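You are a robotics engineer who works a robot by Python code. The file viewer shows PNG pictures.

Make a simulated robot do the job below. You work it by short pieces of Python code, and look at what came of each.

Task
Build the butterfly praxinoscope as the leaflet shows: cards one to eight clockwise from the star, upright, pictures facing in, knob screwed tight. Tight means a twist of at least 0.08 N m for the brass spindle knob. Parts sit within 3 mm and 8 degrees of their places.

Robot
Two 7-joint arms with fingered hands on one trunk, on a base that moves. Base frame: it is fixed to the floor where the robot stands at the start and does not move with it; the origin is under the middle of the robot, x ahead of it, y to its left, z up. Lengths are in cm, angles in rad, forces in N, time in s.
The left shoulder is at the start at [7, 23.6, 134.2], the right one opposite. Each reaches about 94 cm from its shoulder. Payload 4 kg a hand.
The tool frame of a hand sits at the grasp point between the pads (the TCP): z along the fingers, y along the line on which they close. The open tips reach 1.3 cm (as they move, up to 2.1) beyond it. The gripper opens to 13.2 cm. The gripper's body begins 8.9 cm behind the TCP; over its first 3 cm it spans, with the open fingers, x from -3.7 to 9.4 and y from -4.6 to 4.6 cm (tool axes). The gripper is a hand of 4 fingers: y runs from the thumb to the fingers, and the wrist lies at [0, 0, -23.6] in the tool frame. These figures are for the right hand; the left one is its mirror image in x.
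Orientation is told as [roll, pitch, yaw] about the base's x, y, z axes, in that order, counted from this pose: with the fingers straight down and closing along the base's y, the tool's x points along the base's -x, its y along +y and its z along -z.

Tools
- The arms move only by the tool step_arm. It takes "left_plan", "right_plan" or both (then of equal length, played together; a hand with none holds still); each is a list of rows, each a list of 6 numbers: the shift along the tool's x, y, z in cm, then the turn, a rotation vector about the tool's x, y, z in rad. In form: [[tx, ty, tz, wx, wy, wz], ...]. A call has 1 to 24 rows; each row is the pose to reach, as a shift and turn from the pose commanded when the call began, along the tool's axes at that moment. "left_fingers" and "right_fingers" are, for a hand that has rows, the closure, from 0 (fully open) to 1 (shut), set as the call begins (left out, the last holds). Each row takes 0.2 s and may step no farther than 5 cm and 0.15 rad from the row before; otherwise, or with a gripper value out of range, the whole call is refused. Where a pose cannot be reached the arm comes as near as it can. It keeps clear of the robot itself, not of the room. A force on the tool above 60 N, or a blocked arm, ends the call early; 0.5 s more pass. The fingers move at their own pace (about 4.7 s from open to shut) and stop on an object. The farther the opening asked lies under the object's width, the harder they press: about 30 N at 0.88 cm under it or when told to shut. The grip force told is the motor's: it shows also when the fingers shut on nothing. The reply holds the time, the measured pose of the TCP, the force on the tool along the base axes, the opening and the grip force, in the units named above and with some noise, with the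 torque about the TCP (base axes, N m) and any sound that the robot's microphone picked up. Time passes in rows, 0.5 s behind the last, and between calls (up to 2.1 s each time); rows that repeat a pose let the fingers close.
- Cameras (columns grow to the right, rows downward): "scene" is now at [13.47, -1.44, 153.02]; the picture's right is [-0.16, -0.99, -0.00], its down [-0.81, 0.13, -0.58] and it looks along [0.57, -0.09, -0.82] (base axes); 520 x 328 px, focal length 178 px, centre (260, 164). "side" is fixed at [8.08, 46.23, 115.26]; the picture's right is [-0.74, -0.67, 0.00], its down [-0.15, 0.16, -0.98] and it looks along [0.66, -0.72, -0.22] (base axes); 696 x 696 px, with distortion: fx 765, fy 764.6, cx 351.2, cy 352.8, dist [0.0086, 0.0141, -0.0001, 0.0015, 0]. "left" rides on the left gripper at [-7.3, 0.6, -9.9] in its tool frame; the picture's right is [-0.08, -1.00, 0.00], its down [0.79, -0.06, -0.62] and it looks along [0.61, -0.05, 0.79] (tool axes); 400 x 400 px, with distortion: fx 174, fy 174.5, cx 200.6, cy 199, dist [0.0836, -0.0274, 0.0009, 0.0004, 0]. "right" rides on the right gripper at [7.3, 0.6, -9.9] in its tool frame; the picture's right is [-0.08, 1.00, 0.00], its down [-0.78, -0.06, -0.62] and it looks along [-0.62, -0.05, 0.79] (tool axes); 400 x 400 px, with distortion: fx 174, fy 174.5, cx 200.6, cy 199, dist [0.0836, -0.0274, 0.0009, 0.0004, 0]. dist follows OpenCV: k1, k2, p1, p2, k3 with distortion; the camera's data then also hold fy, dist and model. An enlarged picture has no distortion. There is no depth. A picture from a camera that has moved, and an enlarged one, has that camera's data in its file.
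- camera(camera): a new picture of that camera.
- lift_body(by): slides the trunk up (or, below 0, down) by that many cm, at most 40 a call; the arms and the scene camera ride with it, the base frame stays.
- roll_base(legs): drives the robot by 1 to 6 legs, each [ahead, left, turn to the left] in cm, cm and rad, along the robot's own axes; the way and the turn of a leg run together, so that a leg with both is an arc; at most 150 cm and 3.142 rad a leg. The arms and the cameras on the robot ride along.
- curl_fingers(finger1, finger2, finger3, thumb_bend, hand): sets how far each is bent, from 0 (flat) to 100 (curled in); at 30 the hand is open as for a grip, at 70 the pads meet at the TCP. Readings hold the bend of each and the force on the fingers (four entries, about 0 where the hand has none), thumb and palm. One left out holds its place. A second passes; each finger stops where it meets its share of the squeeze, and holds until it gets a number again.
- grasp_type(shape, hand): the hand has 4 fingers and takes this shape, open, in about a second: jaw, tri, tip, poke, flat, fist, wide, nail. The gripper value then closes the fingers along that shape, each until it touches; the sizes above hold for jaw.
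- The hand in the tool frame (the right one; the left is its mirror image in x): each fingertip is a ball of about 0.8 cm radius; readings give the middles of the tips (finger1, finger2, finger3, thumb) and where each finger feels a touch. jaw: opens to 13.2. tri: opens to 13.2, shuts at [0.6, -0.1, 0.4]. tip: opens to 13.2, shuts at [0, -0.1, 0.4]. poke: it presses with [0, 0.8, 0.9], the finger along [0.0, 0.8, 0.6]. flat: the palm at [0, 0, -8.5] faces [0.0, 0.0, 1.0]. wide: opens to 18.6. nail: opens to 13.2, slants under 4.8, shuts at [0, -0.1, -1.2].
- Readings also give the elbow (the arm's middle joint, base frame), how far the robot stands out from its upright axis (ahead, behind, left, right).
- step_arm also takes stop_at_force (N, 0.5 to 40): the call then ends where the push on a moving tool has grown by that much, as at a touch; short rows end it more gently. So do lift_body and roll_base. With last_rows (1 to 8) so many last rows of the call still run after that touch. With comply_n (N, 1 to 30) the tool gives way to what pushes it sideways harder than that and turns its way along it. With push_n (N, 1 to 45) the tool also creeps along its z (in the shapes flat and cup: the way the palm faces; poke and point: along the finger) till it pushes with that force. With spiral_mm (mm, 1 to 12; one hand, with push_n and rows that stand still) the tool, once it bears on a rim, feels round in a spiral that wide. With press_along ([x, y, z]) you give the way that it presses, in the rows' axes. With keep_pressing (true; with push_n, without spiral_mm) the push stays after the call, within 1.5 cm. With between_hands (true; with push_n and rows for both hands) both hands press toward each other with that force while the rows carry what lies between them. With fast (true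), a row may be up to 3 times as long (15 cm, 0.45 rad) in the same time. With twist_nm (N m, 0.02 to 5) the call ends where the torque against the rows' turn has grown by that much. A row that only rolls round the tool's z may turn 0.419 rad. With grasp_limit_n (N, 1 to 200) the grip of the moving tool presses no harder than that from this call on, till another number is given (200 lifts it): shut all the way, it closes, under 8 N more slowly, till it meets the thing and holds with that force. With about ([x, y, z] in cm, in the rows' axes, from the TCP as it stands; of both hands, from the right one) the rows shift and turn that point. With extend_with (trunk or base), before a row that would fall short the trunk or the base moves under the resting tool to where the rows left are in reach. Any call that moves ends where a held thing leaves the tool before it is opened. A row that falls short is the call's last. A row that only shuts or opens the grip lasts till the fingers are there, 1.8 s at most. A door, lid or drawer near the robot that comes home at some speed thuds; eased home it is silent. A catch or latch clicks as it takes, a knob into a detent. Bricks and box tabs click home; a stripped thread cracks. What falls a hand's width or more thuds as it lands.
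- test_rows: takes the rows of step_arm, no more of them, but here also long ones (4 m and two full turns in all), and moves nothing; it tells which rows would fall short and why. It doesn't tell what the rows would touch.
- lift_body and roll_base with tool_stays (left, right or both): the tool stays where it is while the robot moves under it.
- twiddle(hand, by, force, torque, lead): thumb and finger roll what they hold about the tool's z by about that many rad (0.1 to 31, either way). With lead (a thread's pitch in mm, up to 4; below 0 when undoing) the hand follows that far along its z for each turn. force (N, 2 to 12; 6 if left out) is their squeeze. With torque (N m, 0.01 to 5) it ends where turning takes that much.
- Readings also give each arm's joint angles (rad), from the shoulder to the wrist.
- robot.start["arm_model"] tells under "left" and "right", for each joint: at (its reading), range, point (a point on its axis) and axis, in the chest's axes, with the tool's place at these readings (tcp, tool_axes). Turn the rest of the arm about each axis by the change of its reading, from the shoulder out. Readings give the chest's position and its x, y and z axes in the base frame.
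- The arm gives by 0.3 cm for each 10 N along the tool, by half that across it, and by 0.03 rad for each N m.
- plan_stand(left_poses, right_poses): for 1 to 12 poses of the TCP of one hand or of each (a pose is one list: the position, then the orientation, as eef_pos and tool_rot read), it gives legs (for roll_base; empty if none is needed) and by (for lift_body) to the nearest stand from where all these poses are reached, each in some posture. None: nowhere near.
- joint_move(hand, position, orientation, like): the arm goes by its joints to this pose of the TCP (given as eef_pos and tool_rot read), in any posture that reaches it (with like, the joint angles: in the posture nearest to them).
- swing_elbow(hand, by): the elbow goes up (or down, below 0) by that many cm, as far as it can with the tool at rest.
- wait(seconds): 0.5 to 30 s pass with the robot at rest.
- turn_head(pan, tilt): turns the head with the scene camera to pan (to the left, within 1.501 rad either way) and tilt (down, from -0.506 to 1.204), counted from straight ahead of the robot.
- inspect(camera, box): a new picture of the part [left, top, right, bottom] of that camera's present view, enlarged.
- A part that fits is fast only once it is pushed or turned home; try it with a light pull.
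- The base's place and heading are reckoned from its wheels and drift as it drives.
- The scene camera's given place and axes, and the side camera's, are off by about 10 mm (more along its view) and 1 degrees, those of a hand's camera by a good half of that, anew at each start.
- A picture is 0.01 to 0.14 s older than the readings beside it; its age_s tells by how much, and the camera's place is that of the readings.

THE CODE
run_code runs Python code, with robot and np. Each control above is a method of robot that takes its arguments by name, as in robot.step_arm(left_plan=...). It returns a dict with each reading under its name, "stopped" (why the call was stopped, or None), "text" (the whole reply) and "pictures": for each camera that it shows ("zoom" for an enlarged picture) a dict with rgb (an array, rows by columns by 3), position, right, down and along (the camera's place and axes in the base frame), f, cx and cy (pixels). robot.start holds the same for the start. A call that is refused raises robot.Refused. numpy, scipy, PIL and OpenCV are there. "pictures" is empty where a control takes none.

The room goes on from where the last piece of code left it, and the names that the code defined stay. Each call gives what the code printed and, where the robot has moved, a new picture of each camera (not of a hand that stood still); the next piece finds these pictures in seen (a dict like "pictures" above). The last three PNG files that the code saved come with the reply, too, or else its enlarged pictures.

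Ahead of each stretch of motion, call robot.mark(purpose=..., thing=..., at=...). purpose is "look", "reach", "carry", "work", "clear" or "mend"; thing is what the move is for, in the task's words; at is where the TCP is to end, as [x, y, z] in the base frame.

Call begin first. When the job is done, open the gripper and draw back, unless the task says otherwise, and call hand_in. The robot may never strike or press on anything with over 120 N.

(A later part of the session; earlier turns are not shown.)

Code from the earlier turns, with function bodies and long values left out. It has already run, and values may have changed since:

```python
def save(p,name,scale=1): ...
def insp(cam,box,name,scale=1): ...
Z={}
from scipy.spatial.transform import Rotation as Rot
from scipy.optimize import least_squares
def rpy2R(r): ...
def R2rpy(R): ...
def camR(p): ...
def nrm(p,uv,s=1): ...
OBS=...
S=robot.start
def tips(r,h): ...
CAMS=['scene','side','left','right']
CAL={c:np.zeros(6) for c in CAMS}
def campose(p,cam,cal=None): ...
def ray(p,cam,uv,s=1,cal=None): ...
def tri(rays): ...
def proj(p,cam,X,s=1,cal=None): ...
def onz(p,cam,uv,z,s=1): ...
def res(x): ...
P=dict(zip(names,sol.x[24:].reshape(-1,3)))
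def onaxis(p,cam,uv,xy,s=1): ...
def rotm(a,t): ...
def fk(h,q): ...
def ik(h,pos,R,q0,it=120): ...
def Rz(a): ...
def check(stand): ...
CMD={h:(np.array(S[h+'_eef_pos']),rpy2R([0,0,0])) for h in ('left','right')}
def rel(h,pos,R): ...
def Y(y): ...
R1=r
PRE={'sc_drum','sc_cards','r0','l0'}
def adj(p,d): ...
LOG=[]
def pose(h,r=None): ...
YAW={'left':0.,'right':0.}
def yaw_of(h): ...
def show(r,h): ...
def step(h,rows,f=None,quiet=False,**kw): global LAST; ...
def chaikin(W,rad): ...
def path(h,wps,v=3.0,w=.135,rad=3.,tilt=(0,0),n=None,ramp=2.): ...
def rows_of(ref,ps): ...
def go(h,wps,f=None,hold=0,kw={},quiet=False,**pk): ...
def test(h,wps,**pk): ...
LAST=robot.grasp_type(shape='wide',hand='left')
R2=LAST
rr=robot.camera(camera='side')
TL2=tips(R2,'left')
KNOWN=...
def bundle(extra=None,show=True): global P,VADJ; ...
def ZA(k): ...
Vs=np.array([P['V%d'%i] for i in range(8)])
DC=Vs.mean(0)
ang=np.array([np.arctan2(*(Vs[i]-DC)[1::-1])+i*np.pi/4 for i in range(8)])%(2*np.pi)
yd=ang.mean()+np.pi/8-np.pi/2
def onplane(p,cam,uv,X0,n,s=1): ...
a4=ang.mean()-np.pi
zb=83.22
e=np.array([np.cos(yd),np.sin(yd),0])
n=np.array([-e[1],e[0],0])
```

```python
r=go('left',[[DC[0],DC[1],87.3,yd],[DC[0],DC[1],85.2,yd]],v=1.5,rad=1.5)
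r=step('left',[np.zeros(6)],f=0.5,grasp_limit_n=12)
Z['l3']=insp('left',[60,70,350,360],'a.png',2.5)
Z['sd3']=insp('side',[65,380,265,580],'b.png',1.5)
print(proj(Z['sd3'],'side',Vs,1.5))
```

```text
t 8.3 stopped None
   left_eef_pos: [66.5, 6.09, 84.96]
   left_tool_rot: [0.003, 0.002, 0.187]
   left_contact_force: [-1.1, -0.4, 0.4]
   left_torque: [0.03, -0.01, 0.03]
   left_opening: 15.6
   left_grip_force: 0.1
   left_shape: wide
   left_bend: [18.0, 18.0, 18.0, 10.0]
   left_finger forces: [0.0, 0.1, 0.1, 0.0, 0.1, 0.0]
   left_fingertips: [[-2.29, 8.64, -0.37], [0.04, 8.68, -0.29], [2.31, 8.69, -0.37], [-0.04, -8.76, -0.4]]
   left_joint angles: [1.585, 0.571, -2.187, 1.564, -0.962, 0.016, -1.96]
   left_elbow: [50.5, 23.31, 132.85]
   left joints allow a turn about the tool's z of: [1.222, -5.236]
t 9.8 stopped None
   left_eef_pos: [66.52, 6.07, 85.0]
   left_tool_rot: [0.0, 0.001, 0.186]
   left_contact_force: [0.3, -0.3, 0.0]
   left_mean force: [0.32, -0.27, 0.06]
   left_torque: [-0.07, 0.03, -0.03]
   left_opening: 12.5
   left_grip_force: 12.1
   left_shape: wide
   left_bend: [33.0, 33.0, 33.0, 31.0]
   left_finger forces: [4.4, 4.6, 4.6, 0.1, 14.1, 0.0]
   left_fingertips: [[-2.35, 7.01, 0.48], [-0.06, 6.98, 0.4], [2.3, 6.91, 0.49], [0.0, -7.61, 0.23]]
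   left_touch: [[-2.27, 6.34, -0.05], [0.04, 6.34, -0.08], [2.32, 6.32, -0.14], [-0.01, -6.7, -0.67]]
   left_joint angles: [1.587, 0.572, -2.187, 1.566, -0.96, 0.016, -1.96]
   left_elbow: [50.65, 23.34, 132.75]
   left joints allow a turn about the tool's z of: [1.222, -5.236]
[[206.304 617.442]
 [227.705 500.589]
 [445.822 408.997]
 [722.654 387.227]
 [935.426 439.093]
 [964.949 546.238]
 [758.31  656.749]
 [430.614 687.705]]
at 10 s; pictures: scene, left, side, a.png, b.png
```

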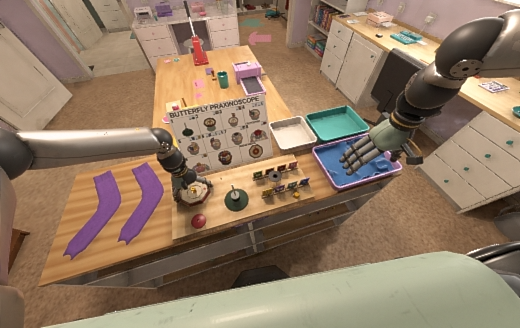

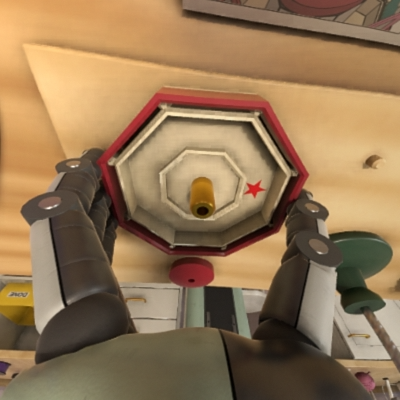

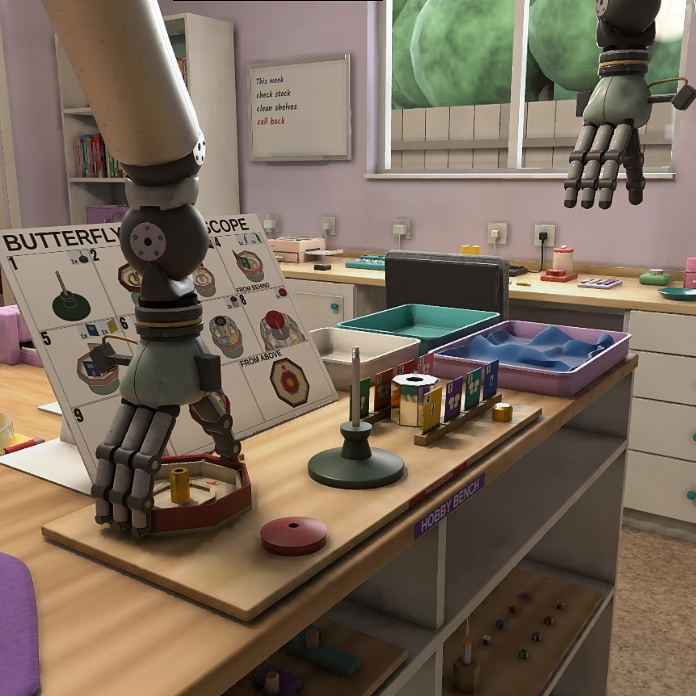

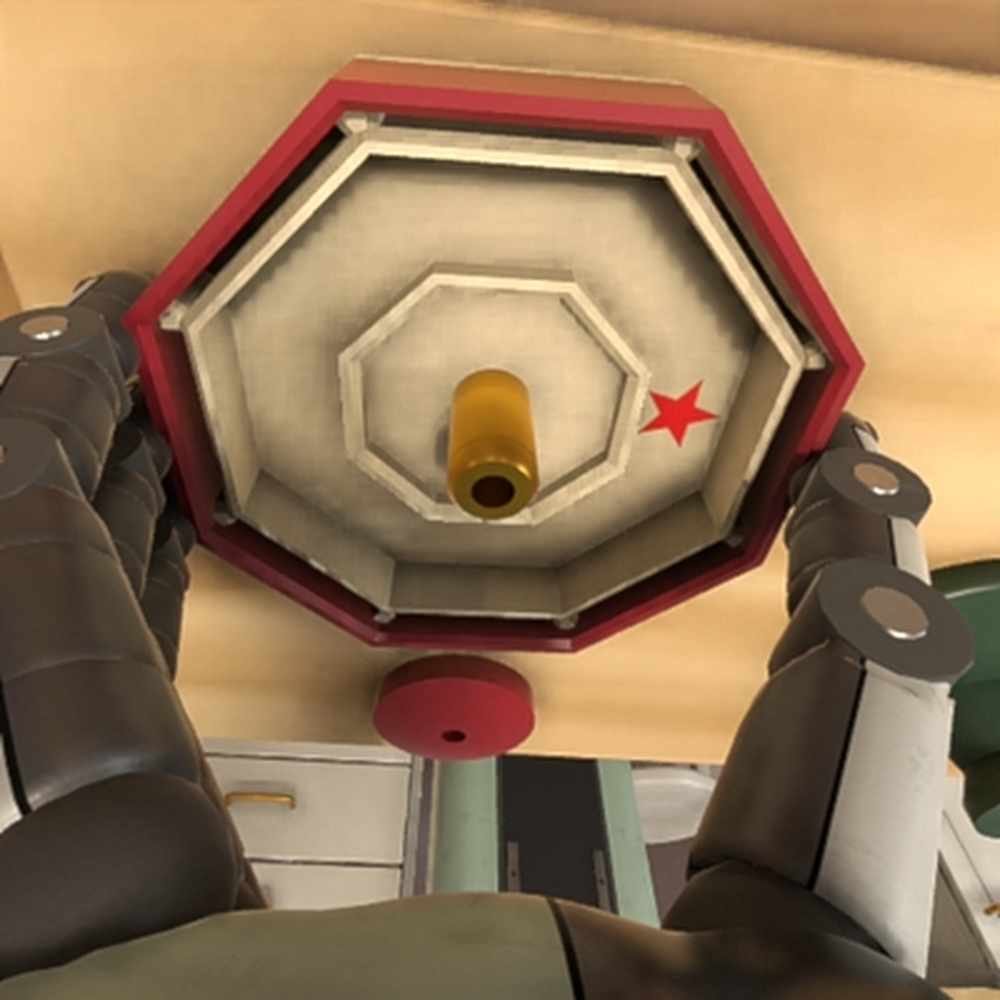

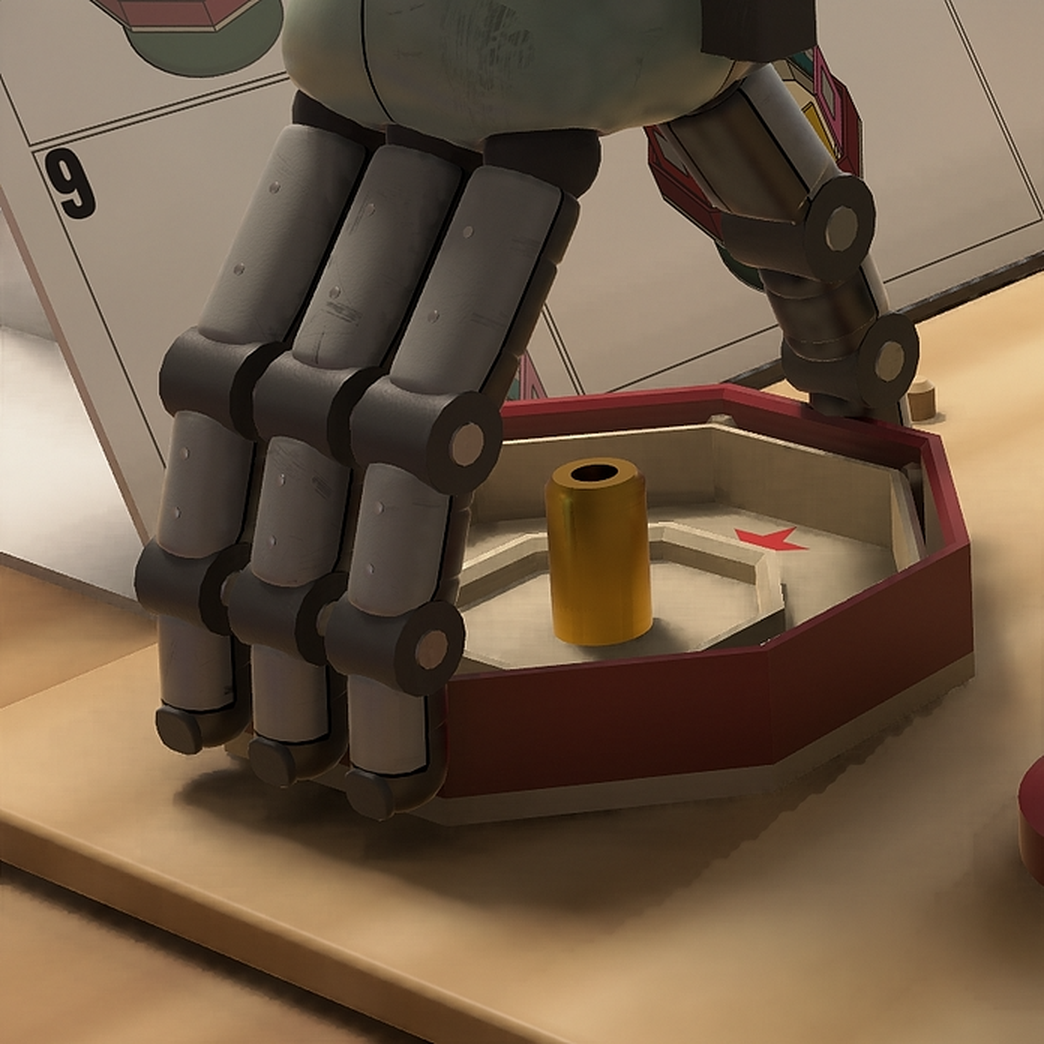

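```python
R3=LAST
def drum_pts(c,a0,tilt=(0,0)):
    """c: centre of underside; a0: direction of the star's slot. V3,V4 flank the star"""
    R=Rot.from_rotvec([tilt[0],tilt[1],0]).as_matrix()
    d={'V%d'%i:np.array([7.055*np.cos(a0+np.pi/8-(i-3)*np.pi/4),7.055*np.sin(a0+np.pi/8-(i-3)*np.pi/4),2.68]) for i in range(8)}
    d.update({'B%d'%i:d['V%d'%i]*[1,1,0]+[0,0,.57] for i in range(8)})
    d['HT']=np.array([0,0,3.59])
    return {k:np.array(c)+R@v for k,v in d.items()}
def fit_drum(obs,x0,wt=0.):
    def f(x):
        D=drum_pts(x[:3],x[3],x[4:6])
        return np.concatenate([proj(p,c,D[n],s)-uv for p,c,s,d in obs for n,uv in d.items()]+[x[4:6]*wt])
    so=least_squares(f,x0); return so.x,np.sqrt(np.mean(so.fun**2))
o_l3=(Z['l3'],'left',2.5,dict(HT=(492,490),V0=(123,321),V1=(332,78),V2=(721,108),V3=(866,364),V4=(760,566),V5=(575,653),V6=(369,646),V7=(199,541)))
o_s3=(Z['sd3'],'side',1.5,dict(HT=(595,472),V3=(724,381),V4=(940,434),V5=(970,542),V6=(766,652)))
x0=[DC[0],DC[1],zb,yd-np.pi/2,0,0]
print(fit_drum([o_l3],x0),fit_drum([o_l3,o_s3],x0))
xd,_=fit_drum([o_l3,o_s3],x0); p,R=pose('left'); off=R.T@(xd[:3]-p); print(off)
ST=P['ST']; yt=0.14+(LAST['left_tool_rot'][2]-xd[3]); tg=ST+[0,0,.7]-Y(yt)@off; print(tg,yt)
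robot.mark(purpose='carry',thing='drum',at=[float(tg[0]),float(tg[1]),90.0])
r=go('left',[[p[0],p[1],90,0.25],[p[0]-1.2,p[1]-3.5,101,0.95],[tg[0]+.8,tg[1]+2.2,101,yt-.08],[tg[0],tg[1],tg[2],yt]],v=2.2,rad=4)
```

```text
(array([66.496,  5.85 , 83.229, -1.385,  0.   ,  0.002]), np.float64(1.9111247072295054)) (array([66.524,  5.861, 83.262, -1.384, -0.003, -0.001]), np.float64(2.0595153252793725))
[ 0.033 -0.206  1.738]
[ 59.663 -11.917  99.318] 1.7102707849948553
t 13.7 stopped None
   left_eef_pos: [59.77, -12.17, 99.54]
   left_tool_rot: [0.0, 0.001, 1.711]
   left_contact_force: [-1.0, -0.2, -1.5]
   left_torque: [0.0, -0.01, 0.02]
   left_opening: 12.46
   left_grip_force: 12.0
   left_shape: wide
   left_bend: [33.0, 33.0, 33.0, 31.0]
   left_finger forces: [4.3, 4.4, 4.3, 0.1, 12.8, 0.0]
   left_fingertips: [[-2.35, 7.01, 0.48], [-0.06, 6.98, 0.4], [2.3, 6.91, 0.49], [0.0, -7.61, 0.23]]
   left_touch: [[-2.33, 6.38, 0.02], [-0.01, 6.28, 0.05], [2.3, 6.34, 0.01], [-0.02, -6.85, -0.67]]
   left_joint angles: [1.794, 0.295, -1.953, 1.868, -1.206, 0.11, 0.122]
   left_elbow: [53.57, 14.53, 140.57]
   left joints allow a turn about the tool's z of: [3.316, -2.967]
at 14 s; pictures: scene, left, side
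```

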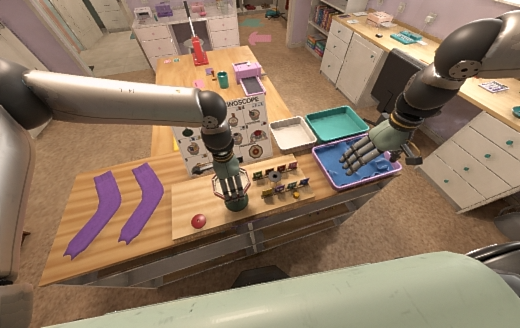

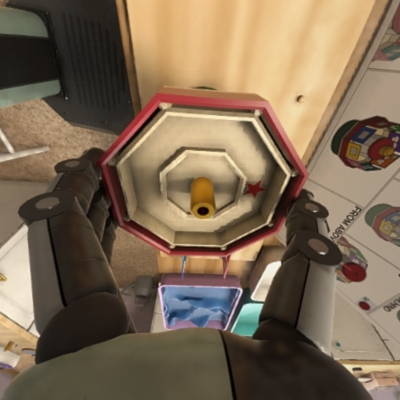

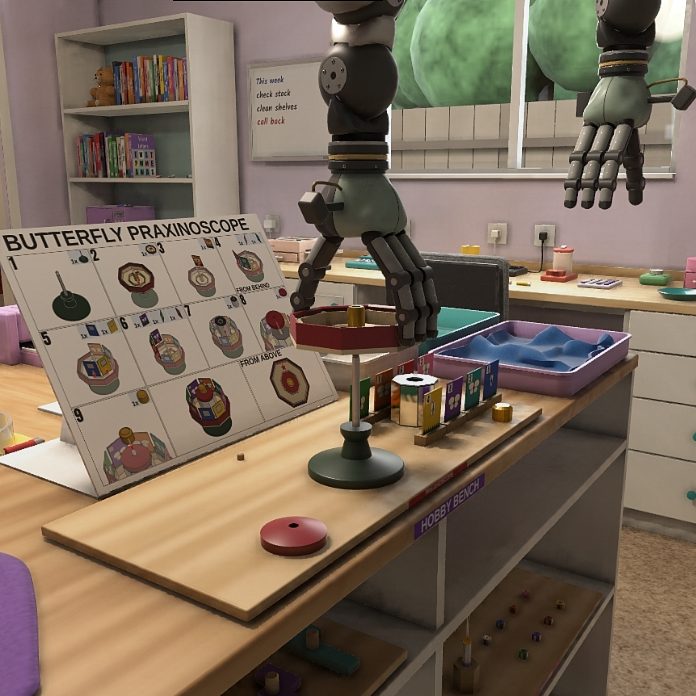

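```python
R4=LAST
Z['l4']=insp('left',[60,70,350,360],'a.png',2.5)
Z['sd4']=insp('side',[280,285,440,445],'b.png',1.5)
Z['sc4']=insp('scene',[190,162,277,217],'c.png',2)
print(Z['l4']['position'],Z['sc4']['position'],R4['chest position'],R4['robot x, y, heading'])
p,R=pose('left'); D=drum_pts(p+R@off,.14)
for k,c,s in (('sd4','side',1.5),('sc4','scene',2)):
    print(k,{n:tuple(np.round(proj(Z[k],c,X,s)).astype(int).tolist()) for n,X in D.items() if n[0]!='B'})
print(proj(Z['sc4'],'scene',[P['PT'],P['c7L'],P['c7R'],P['c4L'],P['c4R']],2),proj(Z['l4'],'left',P['PT'],2.5))
```

```text
[ 58.13  -4.88 109.18] [ 26.56 -18.17 153.  ] [13.52, -16.9, 134.2] [13.01, -16.54, -0.004]
sd4 {'V0': (770, 250), 'V1': (405, 263), 'V2': (108, 224), 'V3': (67, 163), 'V4': (267, 116), 'V5': (580, 106), 'V6': (856, 136), 'V7': (949, 194), 'HT': (500, 121)}
sc4 {'V0': (445, 431), 'V1': (286, 350), 'V2': (259, 193), 'V3': (364, 59), 'V4': (535, 16), 'V5': (684, 81), 'V6': (731, 227), 'V7': (636, 377), 'HT': (488, 194)}
[[370.704 195.996]
 [753.734 133.442]
 [862.82  104.545]
 [864.251 349.276]
 [981.092 316.501]] [834.881 105.447]
at 14 s; pictures: a.png, b.png, c.png
```

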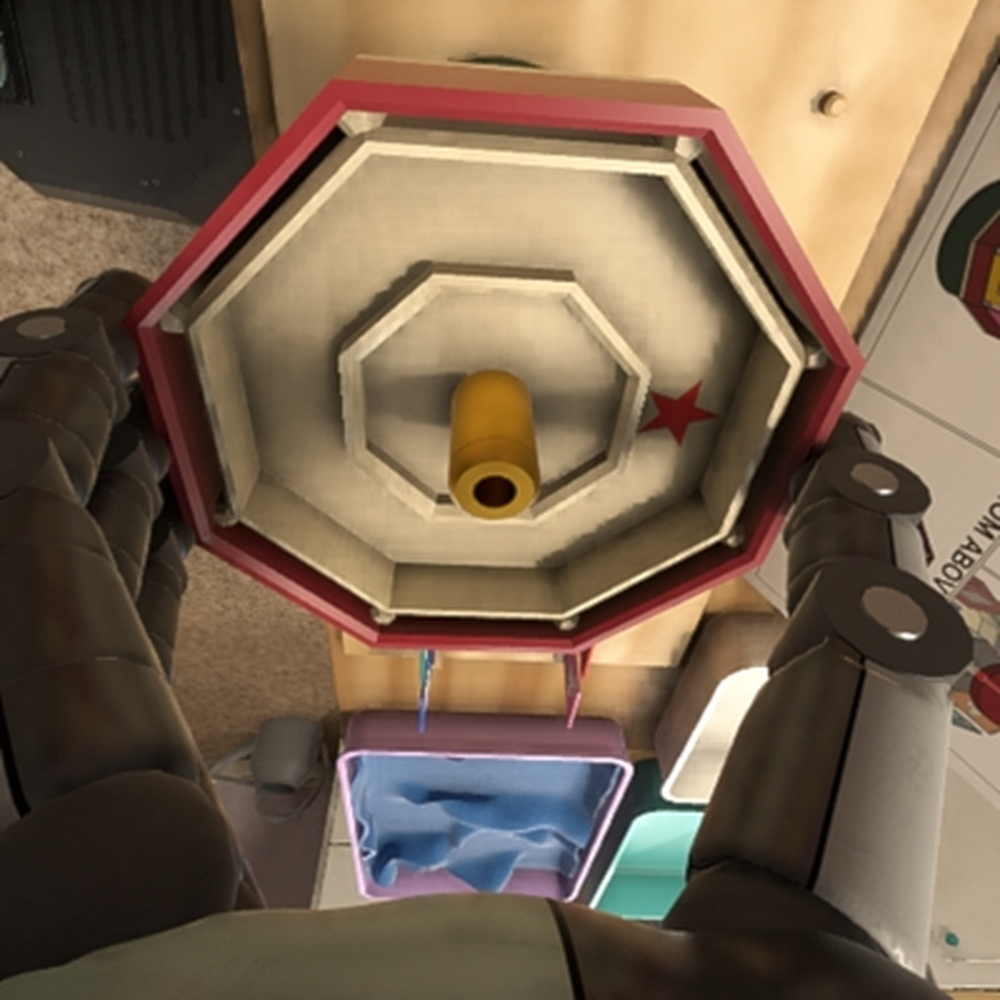

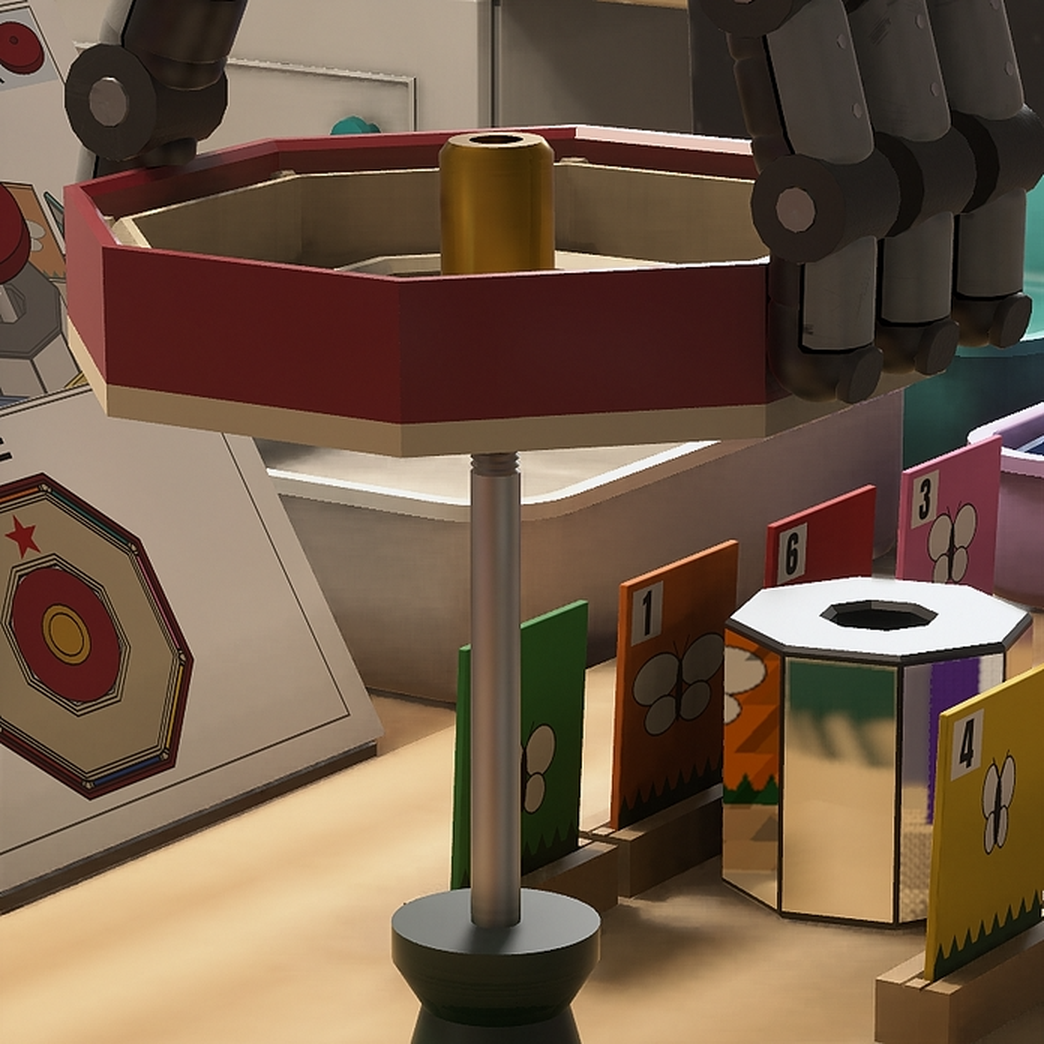

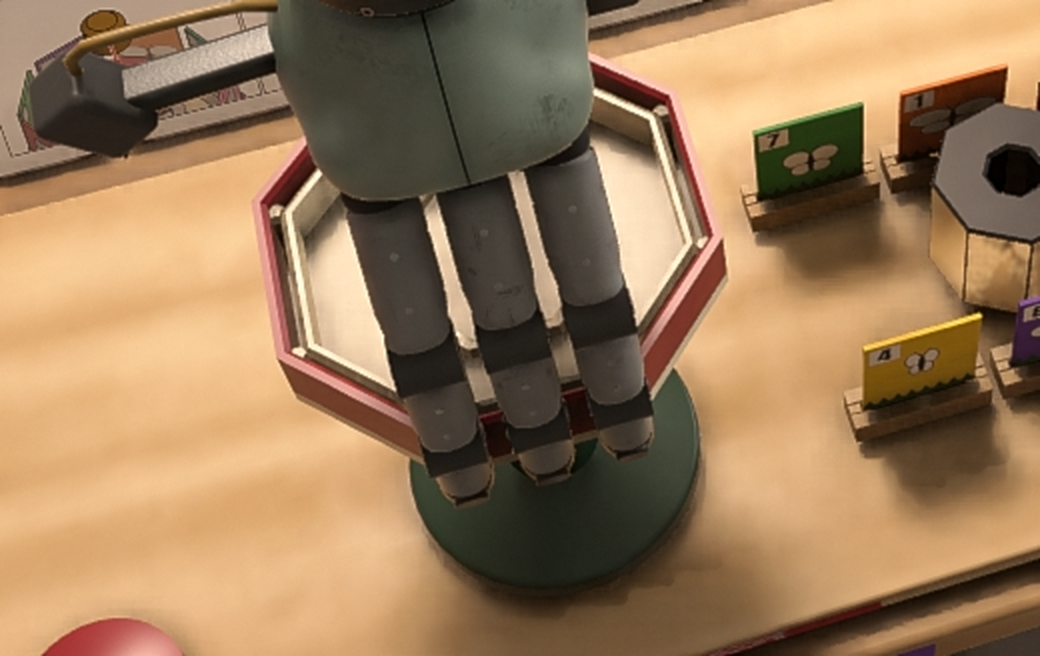

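```python
o_s4=(Z['sd4'],'side',1.5,dict(HT=(497,139),V0=(768,265),V1=(399,281),V2=(103,247),V3=(64,186),V4=(265,139),V5=(577,125)))
o_c4=(Z['sc4'],'scene',2,dict(V1=(278,361),V2=(251,203),V5=(675,91),V6=(722,238)))
p,R=pose('left'); x0=list(p+R@off)+[.14,0,0]
print(x0)
xd,e=fit_drum([o_s4,o_c4],x0); print(xd,e,xd[:3]-ST)
o_l4=(Z['l4'],'left',2.5,dict(HT=(494,490),V0=(124,321),V1=(332,79),V2=(721,108),V3=(866,364),V4=(760,566),V5=(575,653),V6=(369,646),V7=(199,541)))
print(fit_drum([o_l4],x0))
# camera pose in tool frame from each pair of readings
for k,rr,h in (('l0',S,'left'),('l1a',R1,'left'),('l2',R2,'left'),('l3',R3,'left'),('l4',R4,'left'),('r0',S,'right')):
    p,R=pose(h,rr); print(k,R.T@(Z[k]['position']-p),Rot.from_matrix(R.T@camR(Z[k])).as_rotvec(), 'fk',np.array(rr['chest position'])+np.array(rr['chest axes']).T@fk(h,rr[h+'_joint angles'])[0]-p)
for i in range(3):
    q=robot.camera(camera='left'); print(q['text'],q['pictures']['left']['position'],q['pictures']['left']['along'])
print(robot.test_rows(left_plan=[[0,0,0,0,0,0]]))
print(tips(R4,'left'))
```

```text
[np.float64(59.97889686232943), np.float64(-12.175564430951415), np.float64(97.8020198653145), 0.14, 0, 0]
[ 59.76  -11.897  97.566   0.138  -0.002   0.013] 0.789921364235691 [-0.111  0.025  0.686]
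(array([ 59.805, -12.041,  97.572,   0.139,   0.   ,   0.003]), np.float64(1.8253542027377674))
l0 [-7.301  0.622 -9.697] [-0.504  0.546 -1.581] fk [-0.42   0.218  0.041]
l1a [-7.411  0.462 -9.701] [-0.505  0.544 -1.578] fk [-0.34   0.191  0.217]
l2 [-7.288  0.466 -9.585] [-0.504  0.547 -1.582] fk [-0.345  0.266  0.062]
l3 [-7.273  0.471 -9.817] [-0.504  0.549 -1.582] fk [-0.264  0.133  0.293]
l4 [-7.438  0.605 -9.647] [-0.503  0.545 -1.582] fk [-0.454  0.127  0.128]
r0 [ 7.4    0.519 -9.741] [-0.504 -0.546  1.58 ] fk [-0.358  0.031  0.029]
taken [ 58.13  -4.88 109.18] [ 0.134 -0.602 -0.787]
taken [ 58.13  -4.88 109.18] [ 0.134 -0.602 -0.787]
taken [ 58.13  -4.88 109.18] [ 0.134 -0.602 -0.787]
{'stopped': None, 'text': 'every row is in reach\nleft fingertips at the last pose, as now bent (base frame): [[52.3, -10.7, 98.9], [52.6, -12.9, 98.9], [53.0, -15.2, 99.0], [67.1, -10.9, 99.1]]', 'every row is in reach': '', 'left fingertips at the last pose, as now bent (base frame)': [[52.3, -10.7, 98.9], [52.6, -12.9, 98.9], [53.0, -15.2, 99.0], [67.1, -10.9, 99.1]], 'pictures': {}}
[[ 52.5   -10.823  99.058]
 [ 52.85  -13.086  99.14 ]
 [ 53.249 -15.414  99.052]
 [ 67.305 -11.107  99.31 ]]
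at 14 s; pictures: scene, side
```

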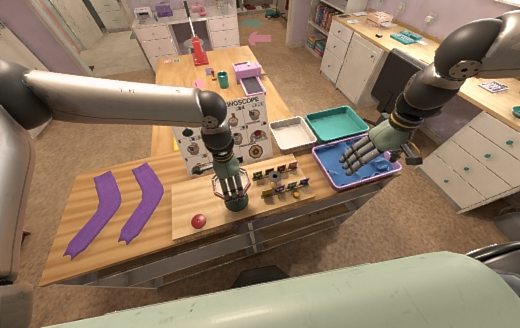

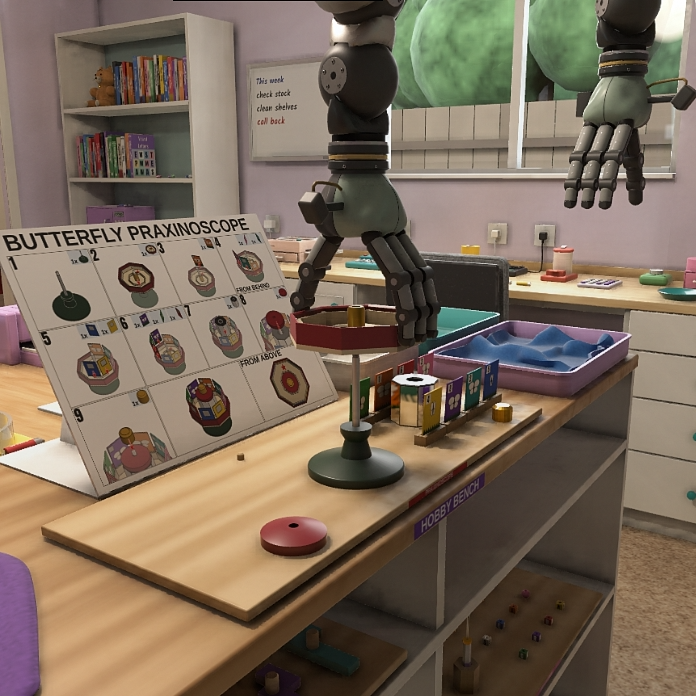

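```python
def cmd_pose(h,n=14):
    """commanded pose, from where test_rows (no motion) puts the fingertips"""
    rng=np.random.default_rng(0); A=[];B=[]; ft=np.array(LAST[h+'_fingertips']); loc=[]
    for i in range(n):
        row=np.concatenate([rng.uniform(-1,1,3)*([25,25,25] if i%2 else [1,1,1]),[0,0,0]])
        t=robot.test_rows(**{h+'_plan':[list(map(float,row))]}); k=[k for k in t if 'fingertips' in k]
        if not k: continue
        A+=list(ft+row[:3]); B+=t[k[0]]
    A=np.array(A);B=np.array(B); R=Rot.align_vectors(B-B.mean(0),A-A.mean(0))[0].as_matrix(); p=B.mean(0)-R@A.mean(0)
    return p,R,np.abs(A@R.T+p-B).max(),len(A)
import time; t0=time.time(); c=cmd_pose('left'); print(c[0],R2rpy(c[1]),c[2:],time.time()-t0)
c2=cmd_pose('right'); print(c2[0],R2rpy(c2[1]),c2[2:],LAST['right_eef_pos'])
```

```text
[ 59.551 -12.003  99.394] [ 0.001 -0.     1.708] (np.float64(0.11554075551029541), 56) 2.1830224990844727
[ 52.07  -54.297 111.237] [ 0.001  0.002 -0.   ] (np.float64(0.12462144910121253), 56) [52.23, -54.39, 111.22]
at 14 s; pictures: scene, side
```

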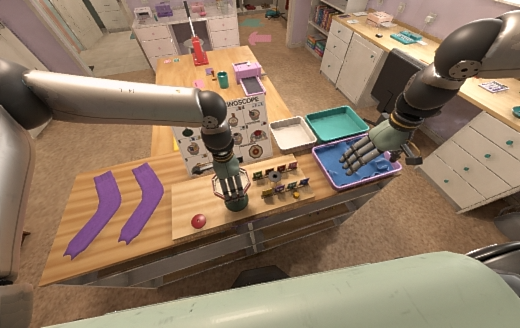

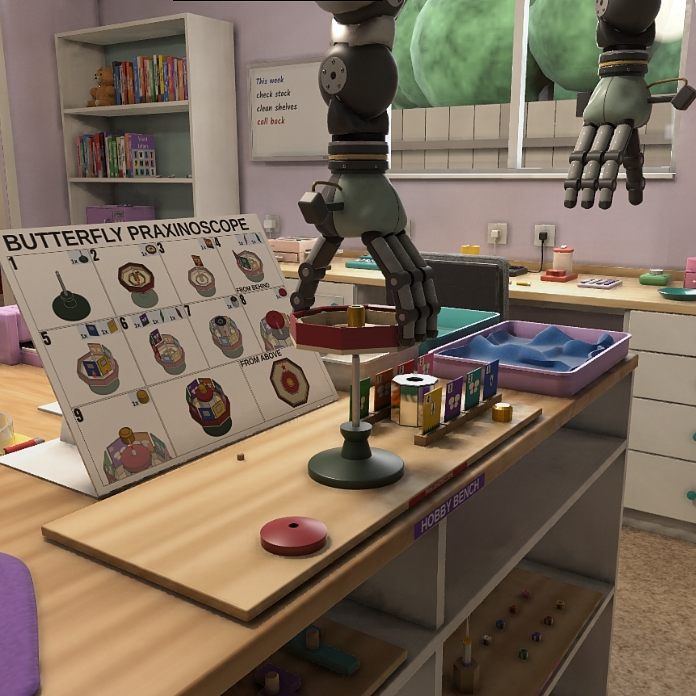

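```python
def refresh(h,n=30):
    c=cmd_pose(h,n); CMD[h]=(c[0],c[1]); return c
refresh('left'); refresh('right')
def cyaw(h):
    y=R2rpy(CMD[h][1])[2]; return y+2*np.pi*round((YAW[h]-y)/(2*np.pi))
def step(h,rows,f=None,quiet=False,**kw):
    global LAST
    a={h+'_plan':[list(map(float,x)) for x in rows]}
    if f is not None: a[h+'_fingers']=float(f)
    r=robot.step_arm(**a,**kw); LAST=r
    p,R=CMD[h]; CMD[h]=(p+R@np.array(rows[-1][:3]),R@Rot.from_rotvec(rows[-1][3:]).as_matrix())
    if r['stopped'] or any(k in kw for k in('push_n','comply_n')): refresh(h)
    LOG.append((h,CMD[h],r['time'],{k:v for k,v in r.items() if k!='pictures'}))
    if not quiet or r['stopped']: show(r,h); print('   cmd',CMD[h][0],R2rpy(CMD[h][1]))
    return r
def path(h,wps,v=3.0,w=.135,rad=3.,tilt=(0,0),n=None,ramp=2.):
    p0,Rc=CMD[h]; t0=R2rpy(Rc)[:2]
    W=np.array([list(p0)+[cyaw(h)]+list(t0)]+[list(x)+list(tilt) for x in wps],float); C=chaikin(W,rad)
    d=np.diff(C,axis=0); c=np.maximum(np.linalg.norm(d[:,:3],axis=1)/v,np.abs(d[:,3])/w)+1e-9; s=np.concatenate([[0],np.cumsum(c)])
    n=n or max(2,int(np.ceil(s[-1]+ramp)))
    k=np.arange(n)+.5; sp_=np.minimum(1,np.minimum(k,n-k)/ramp); u=np.cumsum(sp_)/sp_.sum()
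    Q=np.stack([np.interp(u*s[-1],s,C[:,j]) for j in range(6)],1)
    return [(q[:3],rpy2R([q[4],q[5],q[3]]),q[3]) for q in Q]
def play(h,ps,f=None,quiet=False,**kw):
    nch=int(np.ceil(len(ps)/24)); m=int(np.ceil(len(ps)/nch))
    for i in range(0,len(ps),m):
        ch=ps[i:i+m]; r=step(h,rows_of(CMD[h],ch),f if i==0 else None,quiet=quiet or i+m<len(ps),**kw); YAW[h]=ch[-1][2]
        if r['stopped']: break
    return r
def go(h,wps,f=None,hold=0,kw={},quiet=False,**pk):
    ps=path(h,wps,**pk); ps+=[ps[-1]]*hold
    return play(h,ps,f,quiet,**kw)
def test(h,wps,**pk):
    ps=path(h,wps,**pk); n=len(ps); ps=ps if n<=24 else ps[::-2][::-1]
    print(n,robot.test_rows(**{h+'_plan':[list(map(float,x)) for x in rows_of(CMD[h],ps)]})['text'])
def down(h,xy,zs,yaw,tilt=(0,0),f=None,**kw):
    return play(h,[(np.array([xy[0],xy[1],z]),rpy2R([tilt[0],tilt[1],yaw]),yaw) for z in zs],f,**kw)
p=CMD['left'][0].copy(); xy=p[:2]+[0.085,0.02]
zs=p[2]-np.array([.15,.4,.7,1.0,1.4,2,3,4,5,6,7,8,8.6,9.0,9.2,9.35,9.45])
r=down('left',xy,zs,1.71,tilt=(0.001,-0.007),stop_at_force=6)
Z['sd5']=insp('side',[280,335,440,495],'b.png',1.5)
Z['l5']=insp('left',[60,70,350,360],'a.png',2.5)
```

```text
t 18.6 stopped None
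   left_eef_pos: [59.72, -12.12, 90.06]
   left_tool_rot: [0.0, -0.01, 1.708]
   left_contact_force: [-1.2, -1.3, 1.1]
   left_torque: [0.02, -0.04, 0.02]
   left_opening: 12.45
   left_grip_force: 12.2
   left_shape: wide
   left_bend: [33.0, 33.0, 33.0, 31.0]
   left_finger forces: [4.5, 4.6, 4.5, 0.0, 12.5, 0.0]
   left_fingertips: [[-2.35, 7.01, 0.48], [0.04, 7.03, 0.35], [2.29, 6.98, 0.35], [0.0, -7.61, 0.23]]
   left_touch: [[-2.36, 6.2, 0.0], [0.05, 6.35, -0.02], [2.24, 6.47, 0.02], [-0.03, -6.71, -0.73]]
   left_joint angles: [1.625, 0.236, -2.063, 1.735, -1.1, -0.024, 0.047]
   left_elbow: [54.63, 12.25, 134.66]
   left joints allow a turn about the tool's z of: [3.316, -2.967]
   cmd [ 59.637 -11.987  89.937] [ 0.001 -0.007  1.71 ]
at 19 s; pictures: scene, left, side, b.png, a.png
```

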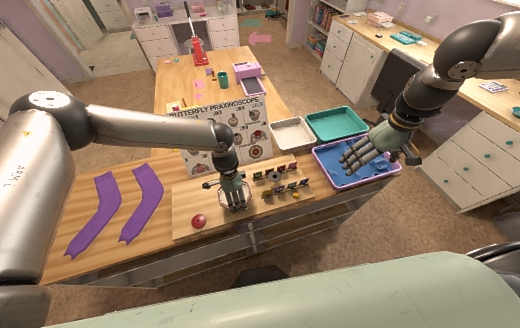

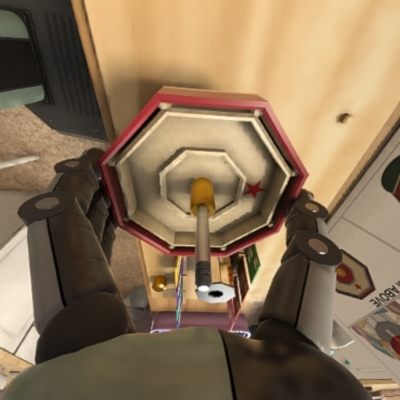

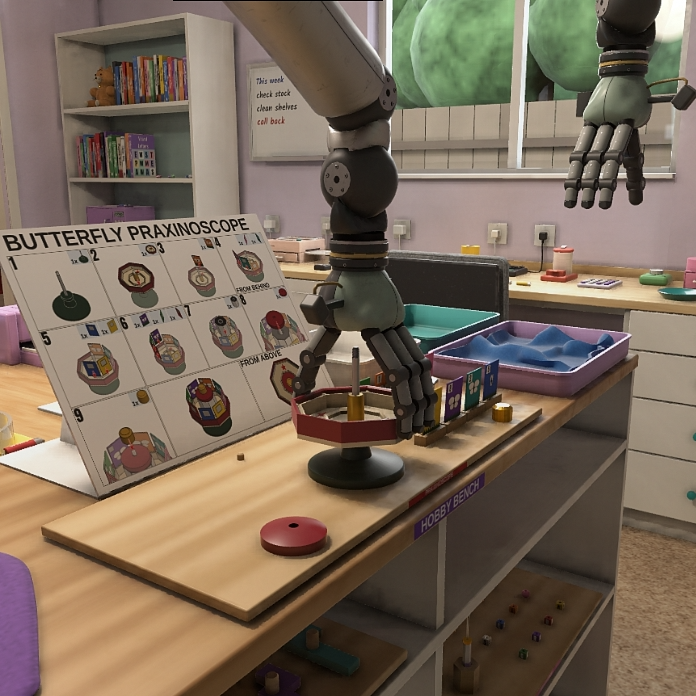

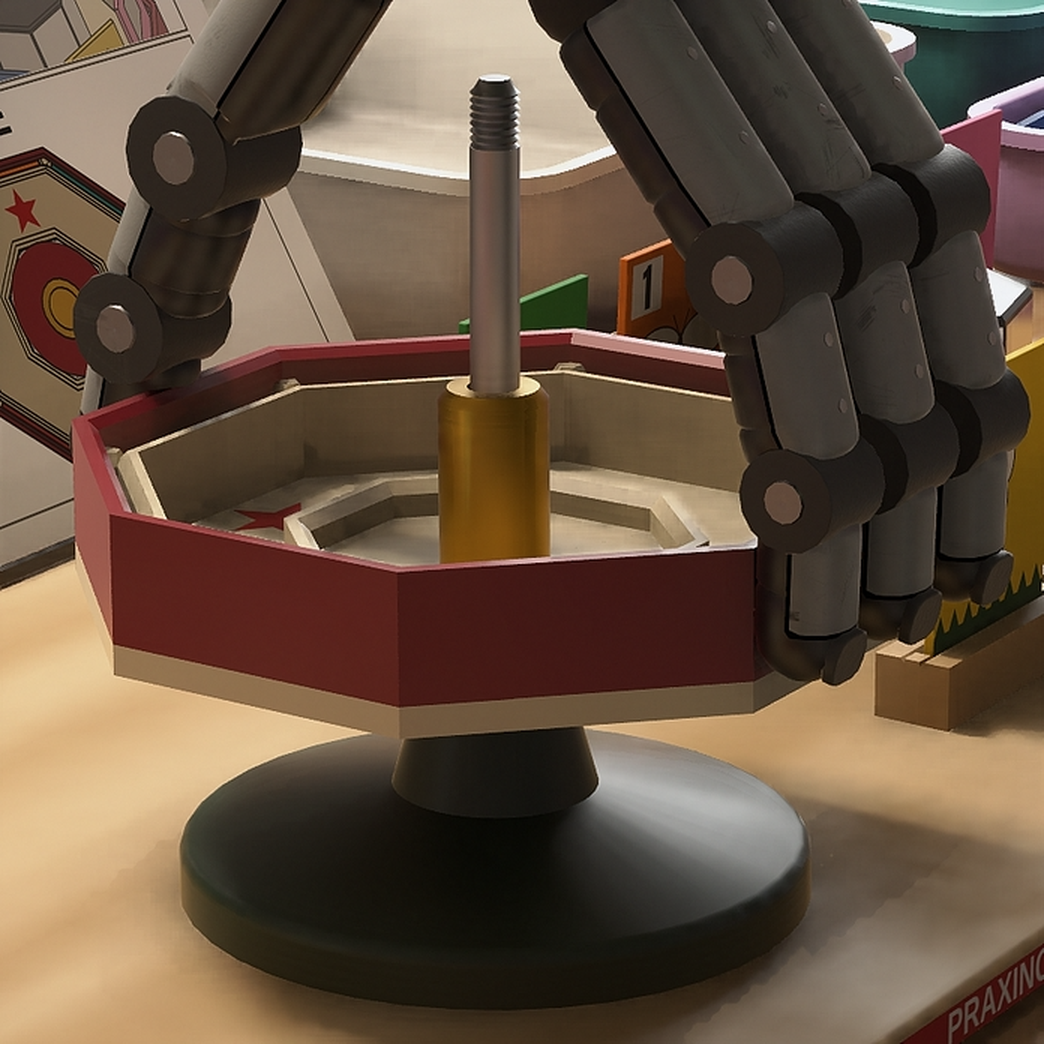

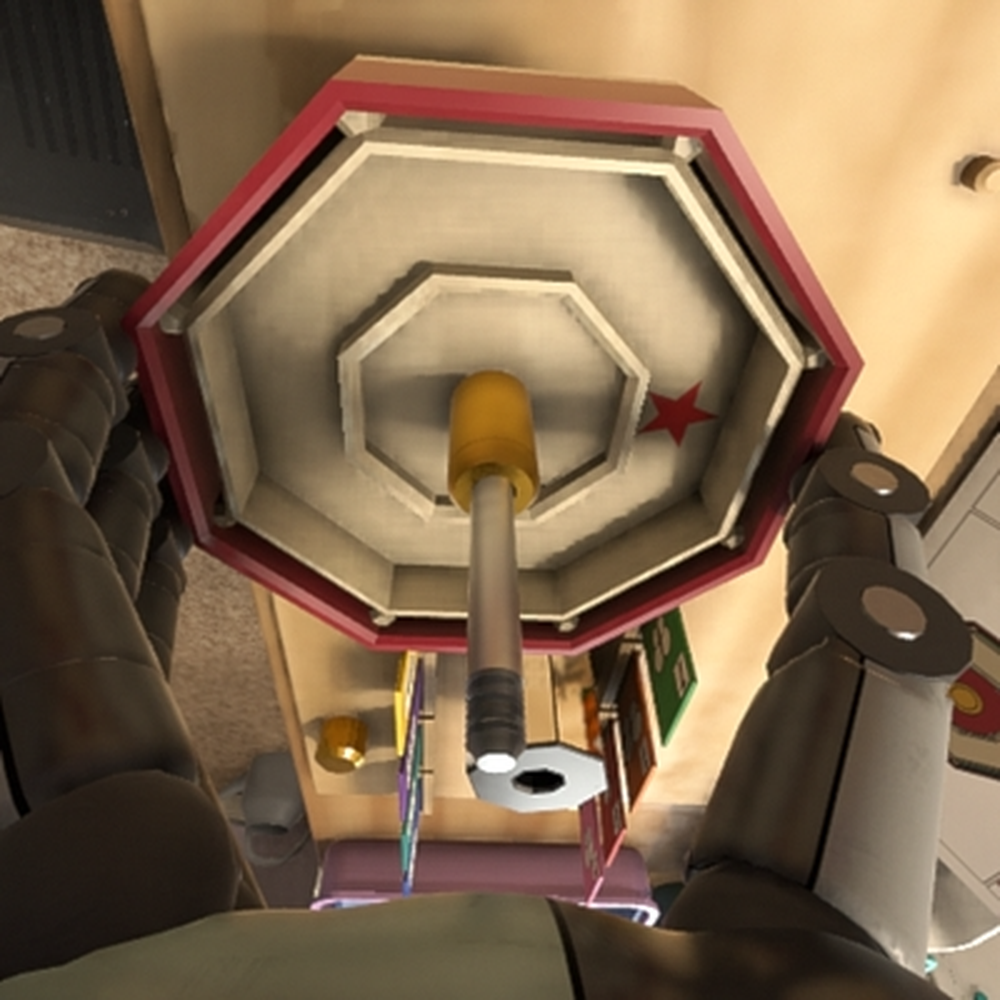

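```python
o_s5=(Z['sd5'],'side',1.5,dict(HT=(494,386),V0=(755,549),V1=(398,574),V2=(111,515),V3=(71,419),V4=(269,346),V5=(574,329),B0=(753,681),B1=(400,707),B2=(114,646)))
xd,e=fit_drum([o_s5],[ST[0],ST[1],88.24,.14,0,0]); print(xd,e)
assert xd[2]<88.45
p=CMD['left'][0].copy()
robot.mark(purpose='clear',thing='drum',at=[float(p[0]),float(p[1]),94.5])
r=down('left',p[:2],p[2]+np.array([0,0,0,0,0,.3,1.2,2.5,3.8,4.6]),1.71,tilt=(0.001,-0.007),f=0.18)
Ms=np.array([P['M%d'%i] for i in range(8)]); MC=Ms.mean(0)
am=np.array([(np.arctan2(*(Ms[i]-MC)[1::-1])-i*np.pi/4+np.pi)%(2*np.pi)-np.pi for i in range(8)]); print(MC,np.degrees(am),np.linalg.norm(Ms-MC,axis=1))
ym=am.mean()+np.pi/8
robot.mark(purpose='reach',thing='mirror prism',at=[float(MC[0]),float(MC[1]),89.2])
r=go('left',[[60.8,-19,96.5,1.45],[MC[0],MC[1]+.8,95.8,ym+.1],[MC[0],MC[1],93.0,ym]],f=0.58,v=2.2,rad=3)
Z['l6']=insp('left',[70,30,350,310],'a.png',2.5)
Z['sd6']=insp('side',[280,300,480,500],'b.png',1.5)
Z['sc6']=insp('scene',[213,155,300,210],'c.png',2)
R6=LAST;C6=CMD['left']
```

```text
[ 59.89  -11.97   88.223   0.135   0.002   0.015] 0.7696789935746935
t 22.5 stopped None
   left_eef_pos: [59.69, -11.98, 94.56]
   left_tool_rot: [0.0, -0.01, 1.708]
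   left_contact_force: [-0.5, -0.5, -0.5]
   left_torque: [0.01, -0.01, 0.0]
   left_opening: 15.56
   left_grip_force: 0.0
   left_shape: wide
   left_bend: [21.0, 21.0, 21.0, 11.0]
   left_finger forces: [0.0, 0.0, 0.0, 0.0, 0.0, 0.0]
   left_fingertips: [[-2.24, 8.38, -0.13], [0.0, 8.41, -0.08], [2.37, 8.45, -0.12], [-0.03, -8.58, -0.32]]
   left_joint angles: [1.702, 0.265, -2.005, 1.803, -1.162, 0.031, 0.084]
   left_elbow: [54.06, 13.02, 137.65]
   left joints allow a turn about the tool's z of: [3.316, -2.967]
   cmd [ 59.637 -11.987  94.537] [ 0.001 -0.007  1.71 ]
[ 65.585 -29.595  88.763] [ 0.737  0.395  0.546 -0.085 -0.062  0.86   0.84  -0.061] [2.98  2.994 3.033 3.023 3.015 3.006 3.039 3.037]
t 25.7 stopped None
   left_eef_pos: [65.66, -29.45, 93.02]
   left_tool_rot: [0.002, 0.001, 0.398]
   left_contact_force: [0.2, 0.4, 0.0]
   left_torque: [0.01, -0.01, 0.04]
   left_opening: 7.82
   left_grip_force: 0.1
   left_shape: wide
   left_bend: [47.0, 47.0, 46.0, 47.0]
   left_finger forces: [0.0, 0.0, 0.0, 0.0, 0.0, 0.0]
   left_fingertips: [[-2.3, 4.63, 0.55], [-0.04, 4.68, 0.45], [2.33, 4.65, 0.45], [-0.04, -4.94, 0.4]]
   left_joint angles: [1.651, -0.298, -2.103, 1.079, -1.103, 0.321, -1.311]
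   left_elbow: [52.67, -5.84, 135.43]
   left joints allow a turn about the tool's z of: [1.92, -4.538]
   cmd [ 65.585 -29.595  93.   ] [0.  0.  0.4]
at 26 s; pictures: scene, left, side, a.png, b.png, c.png
```

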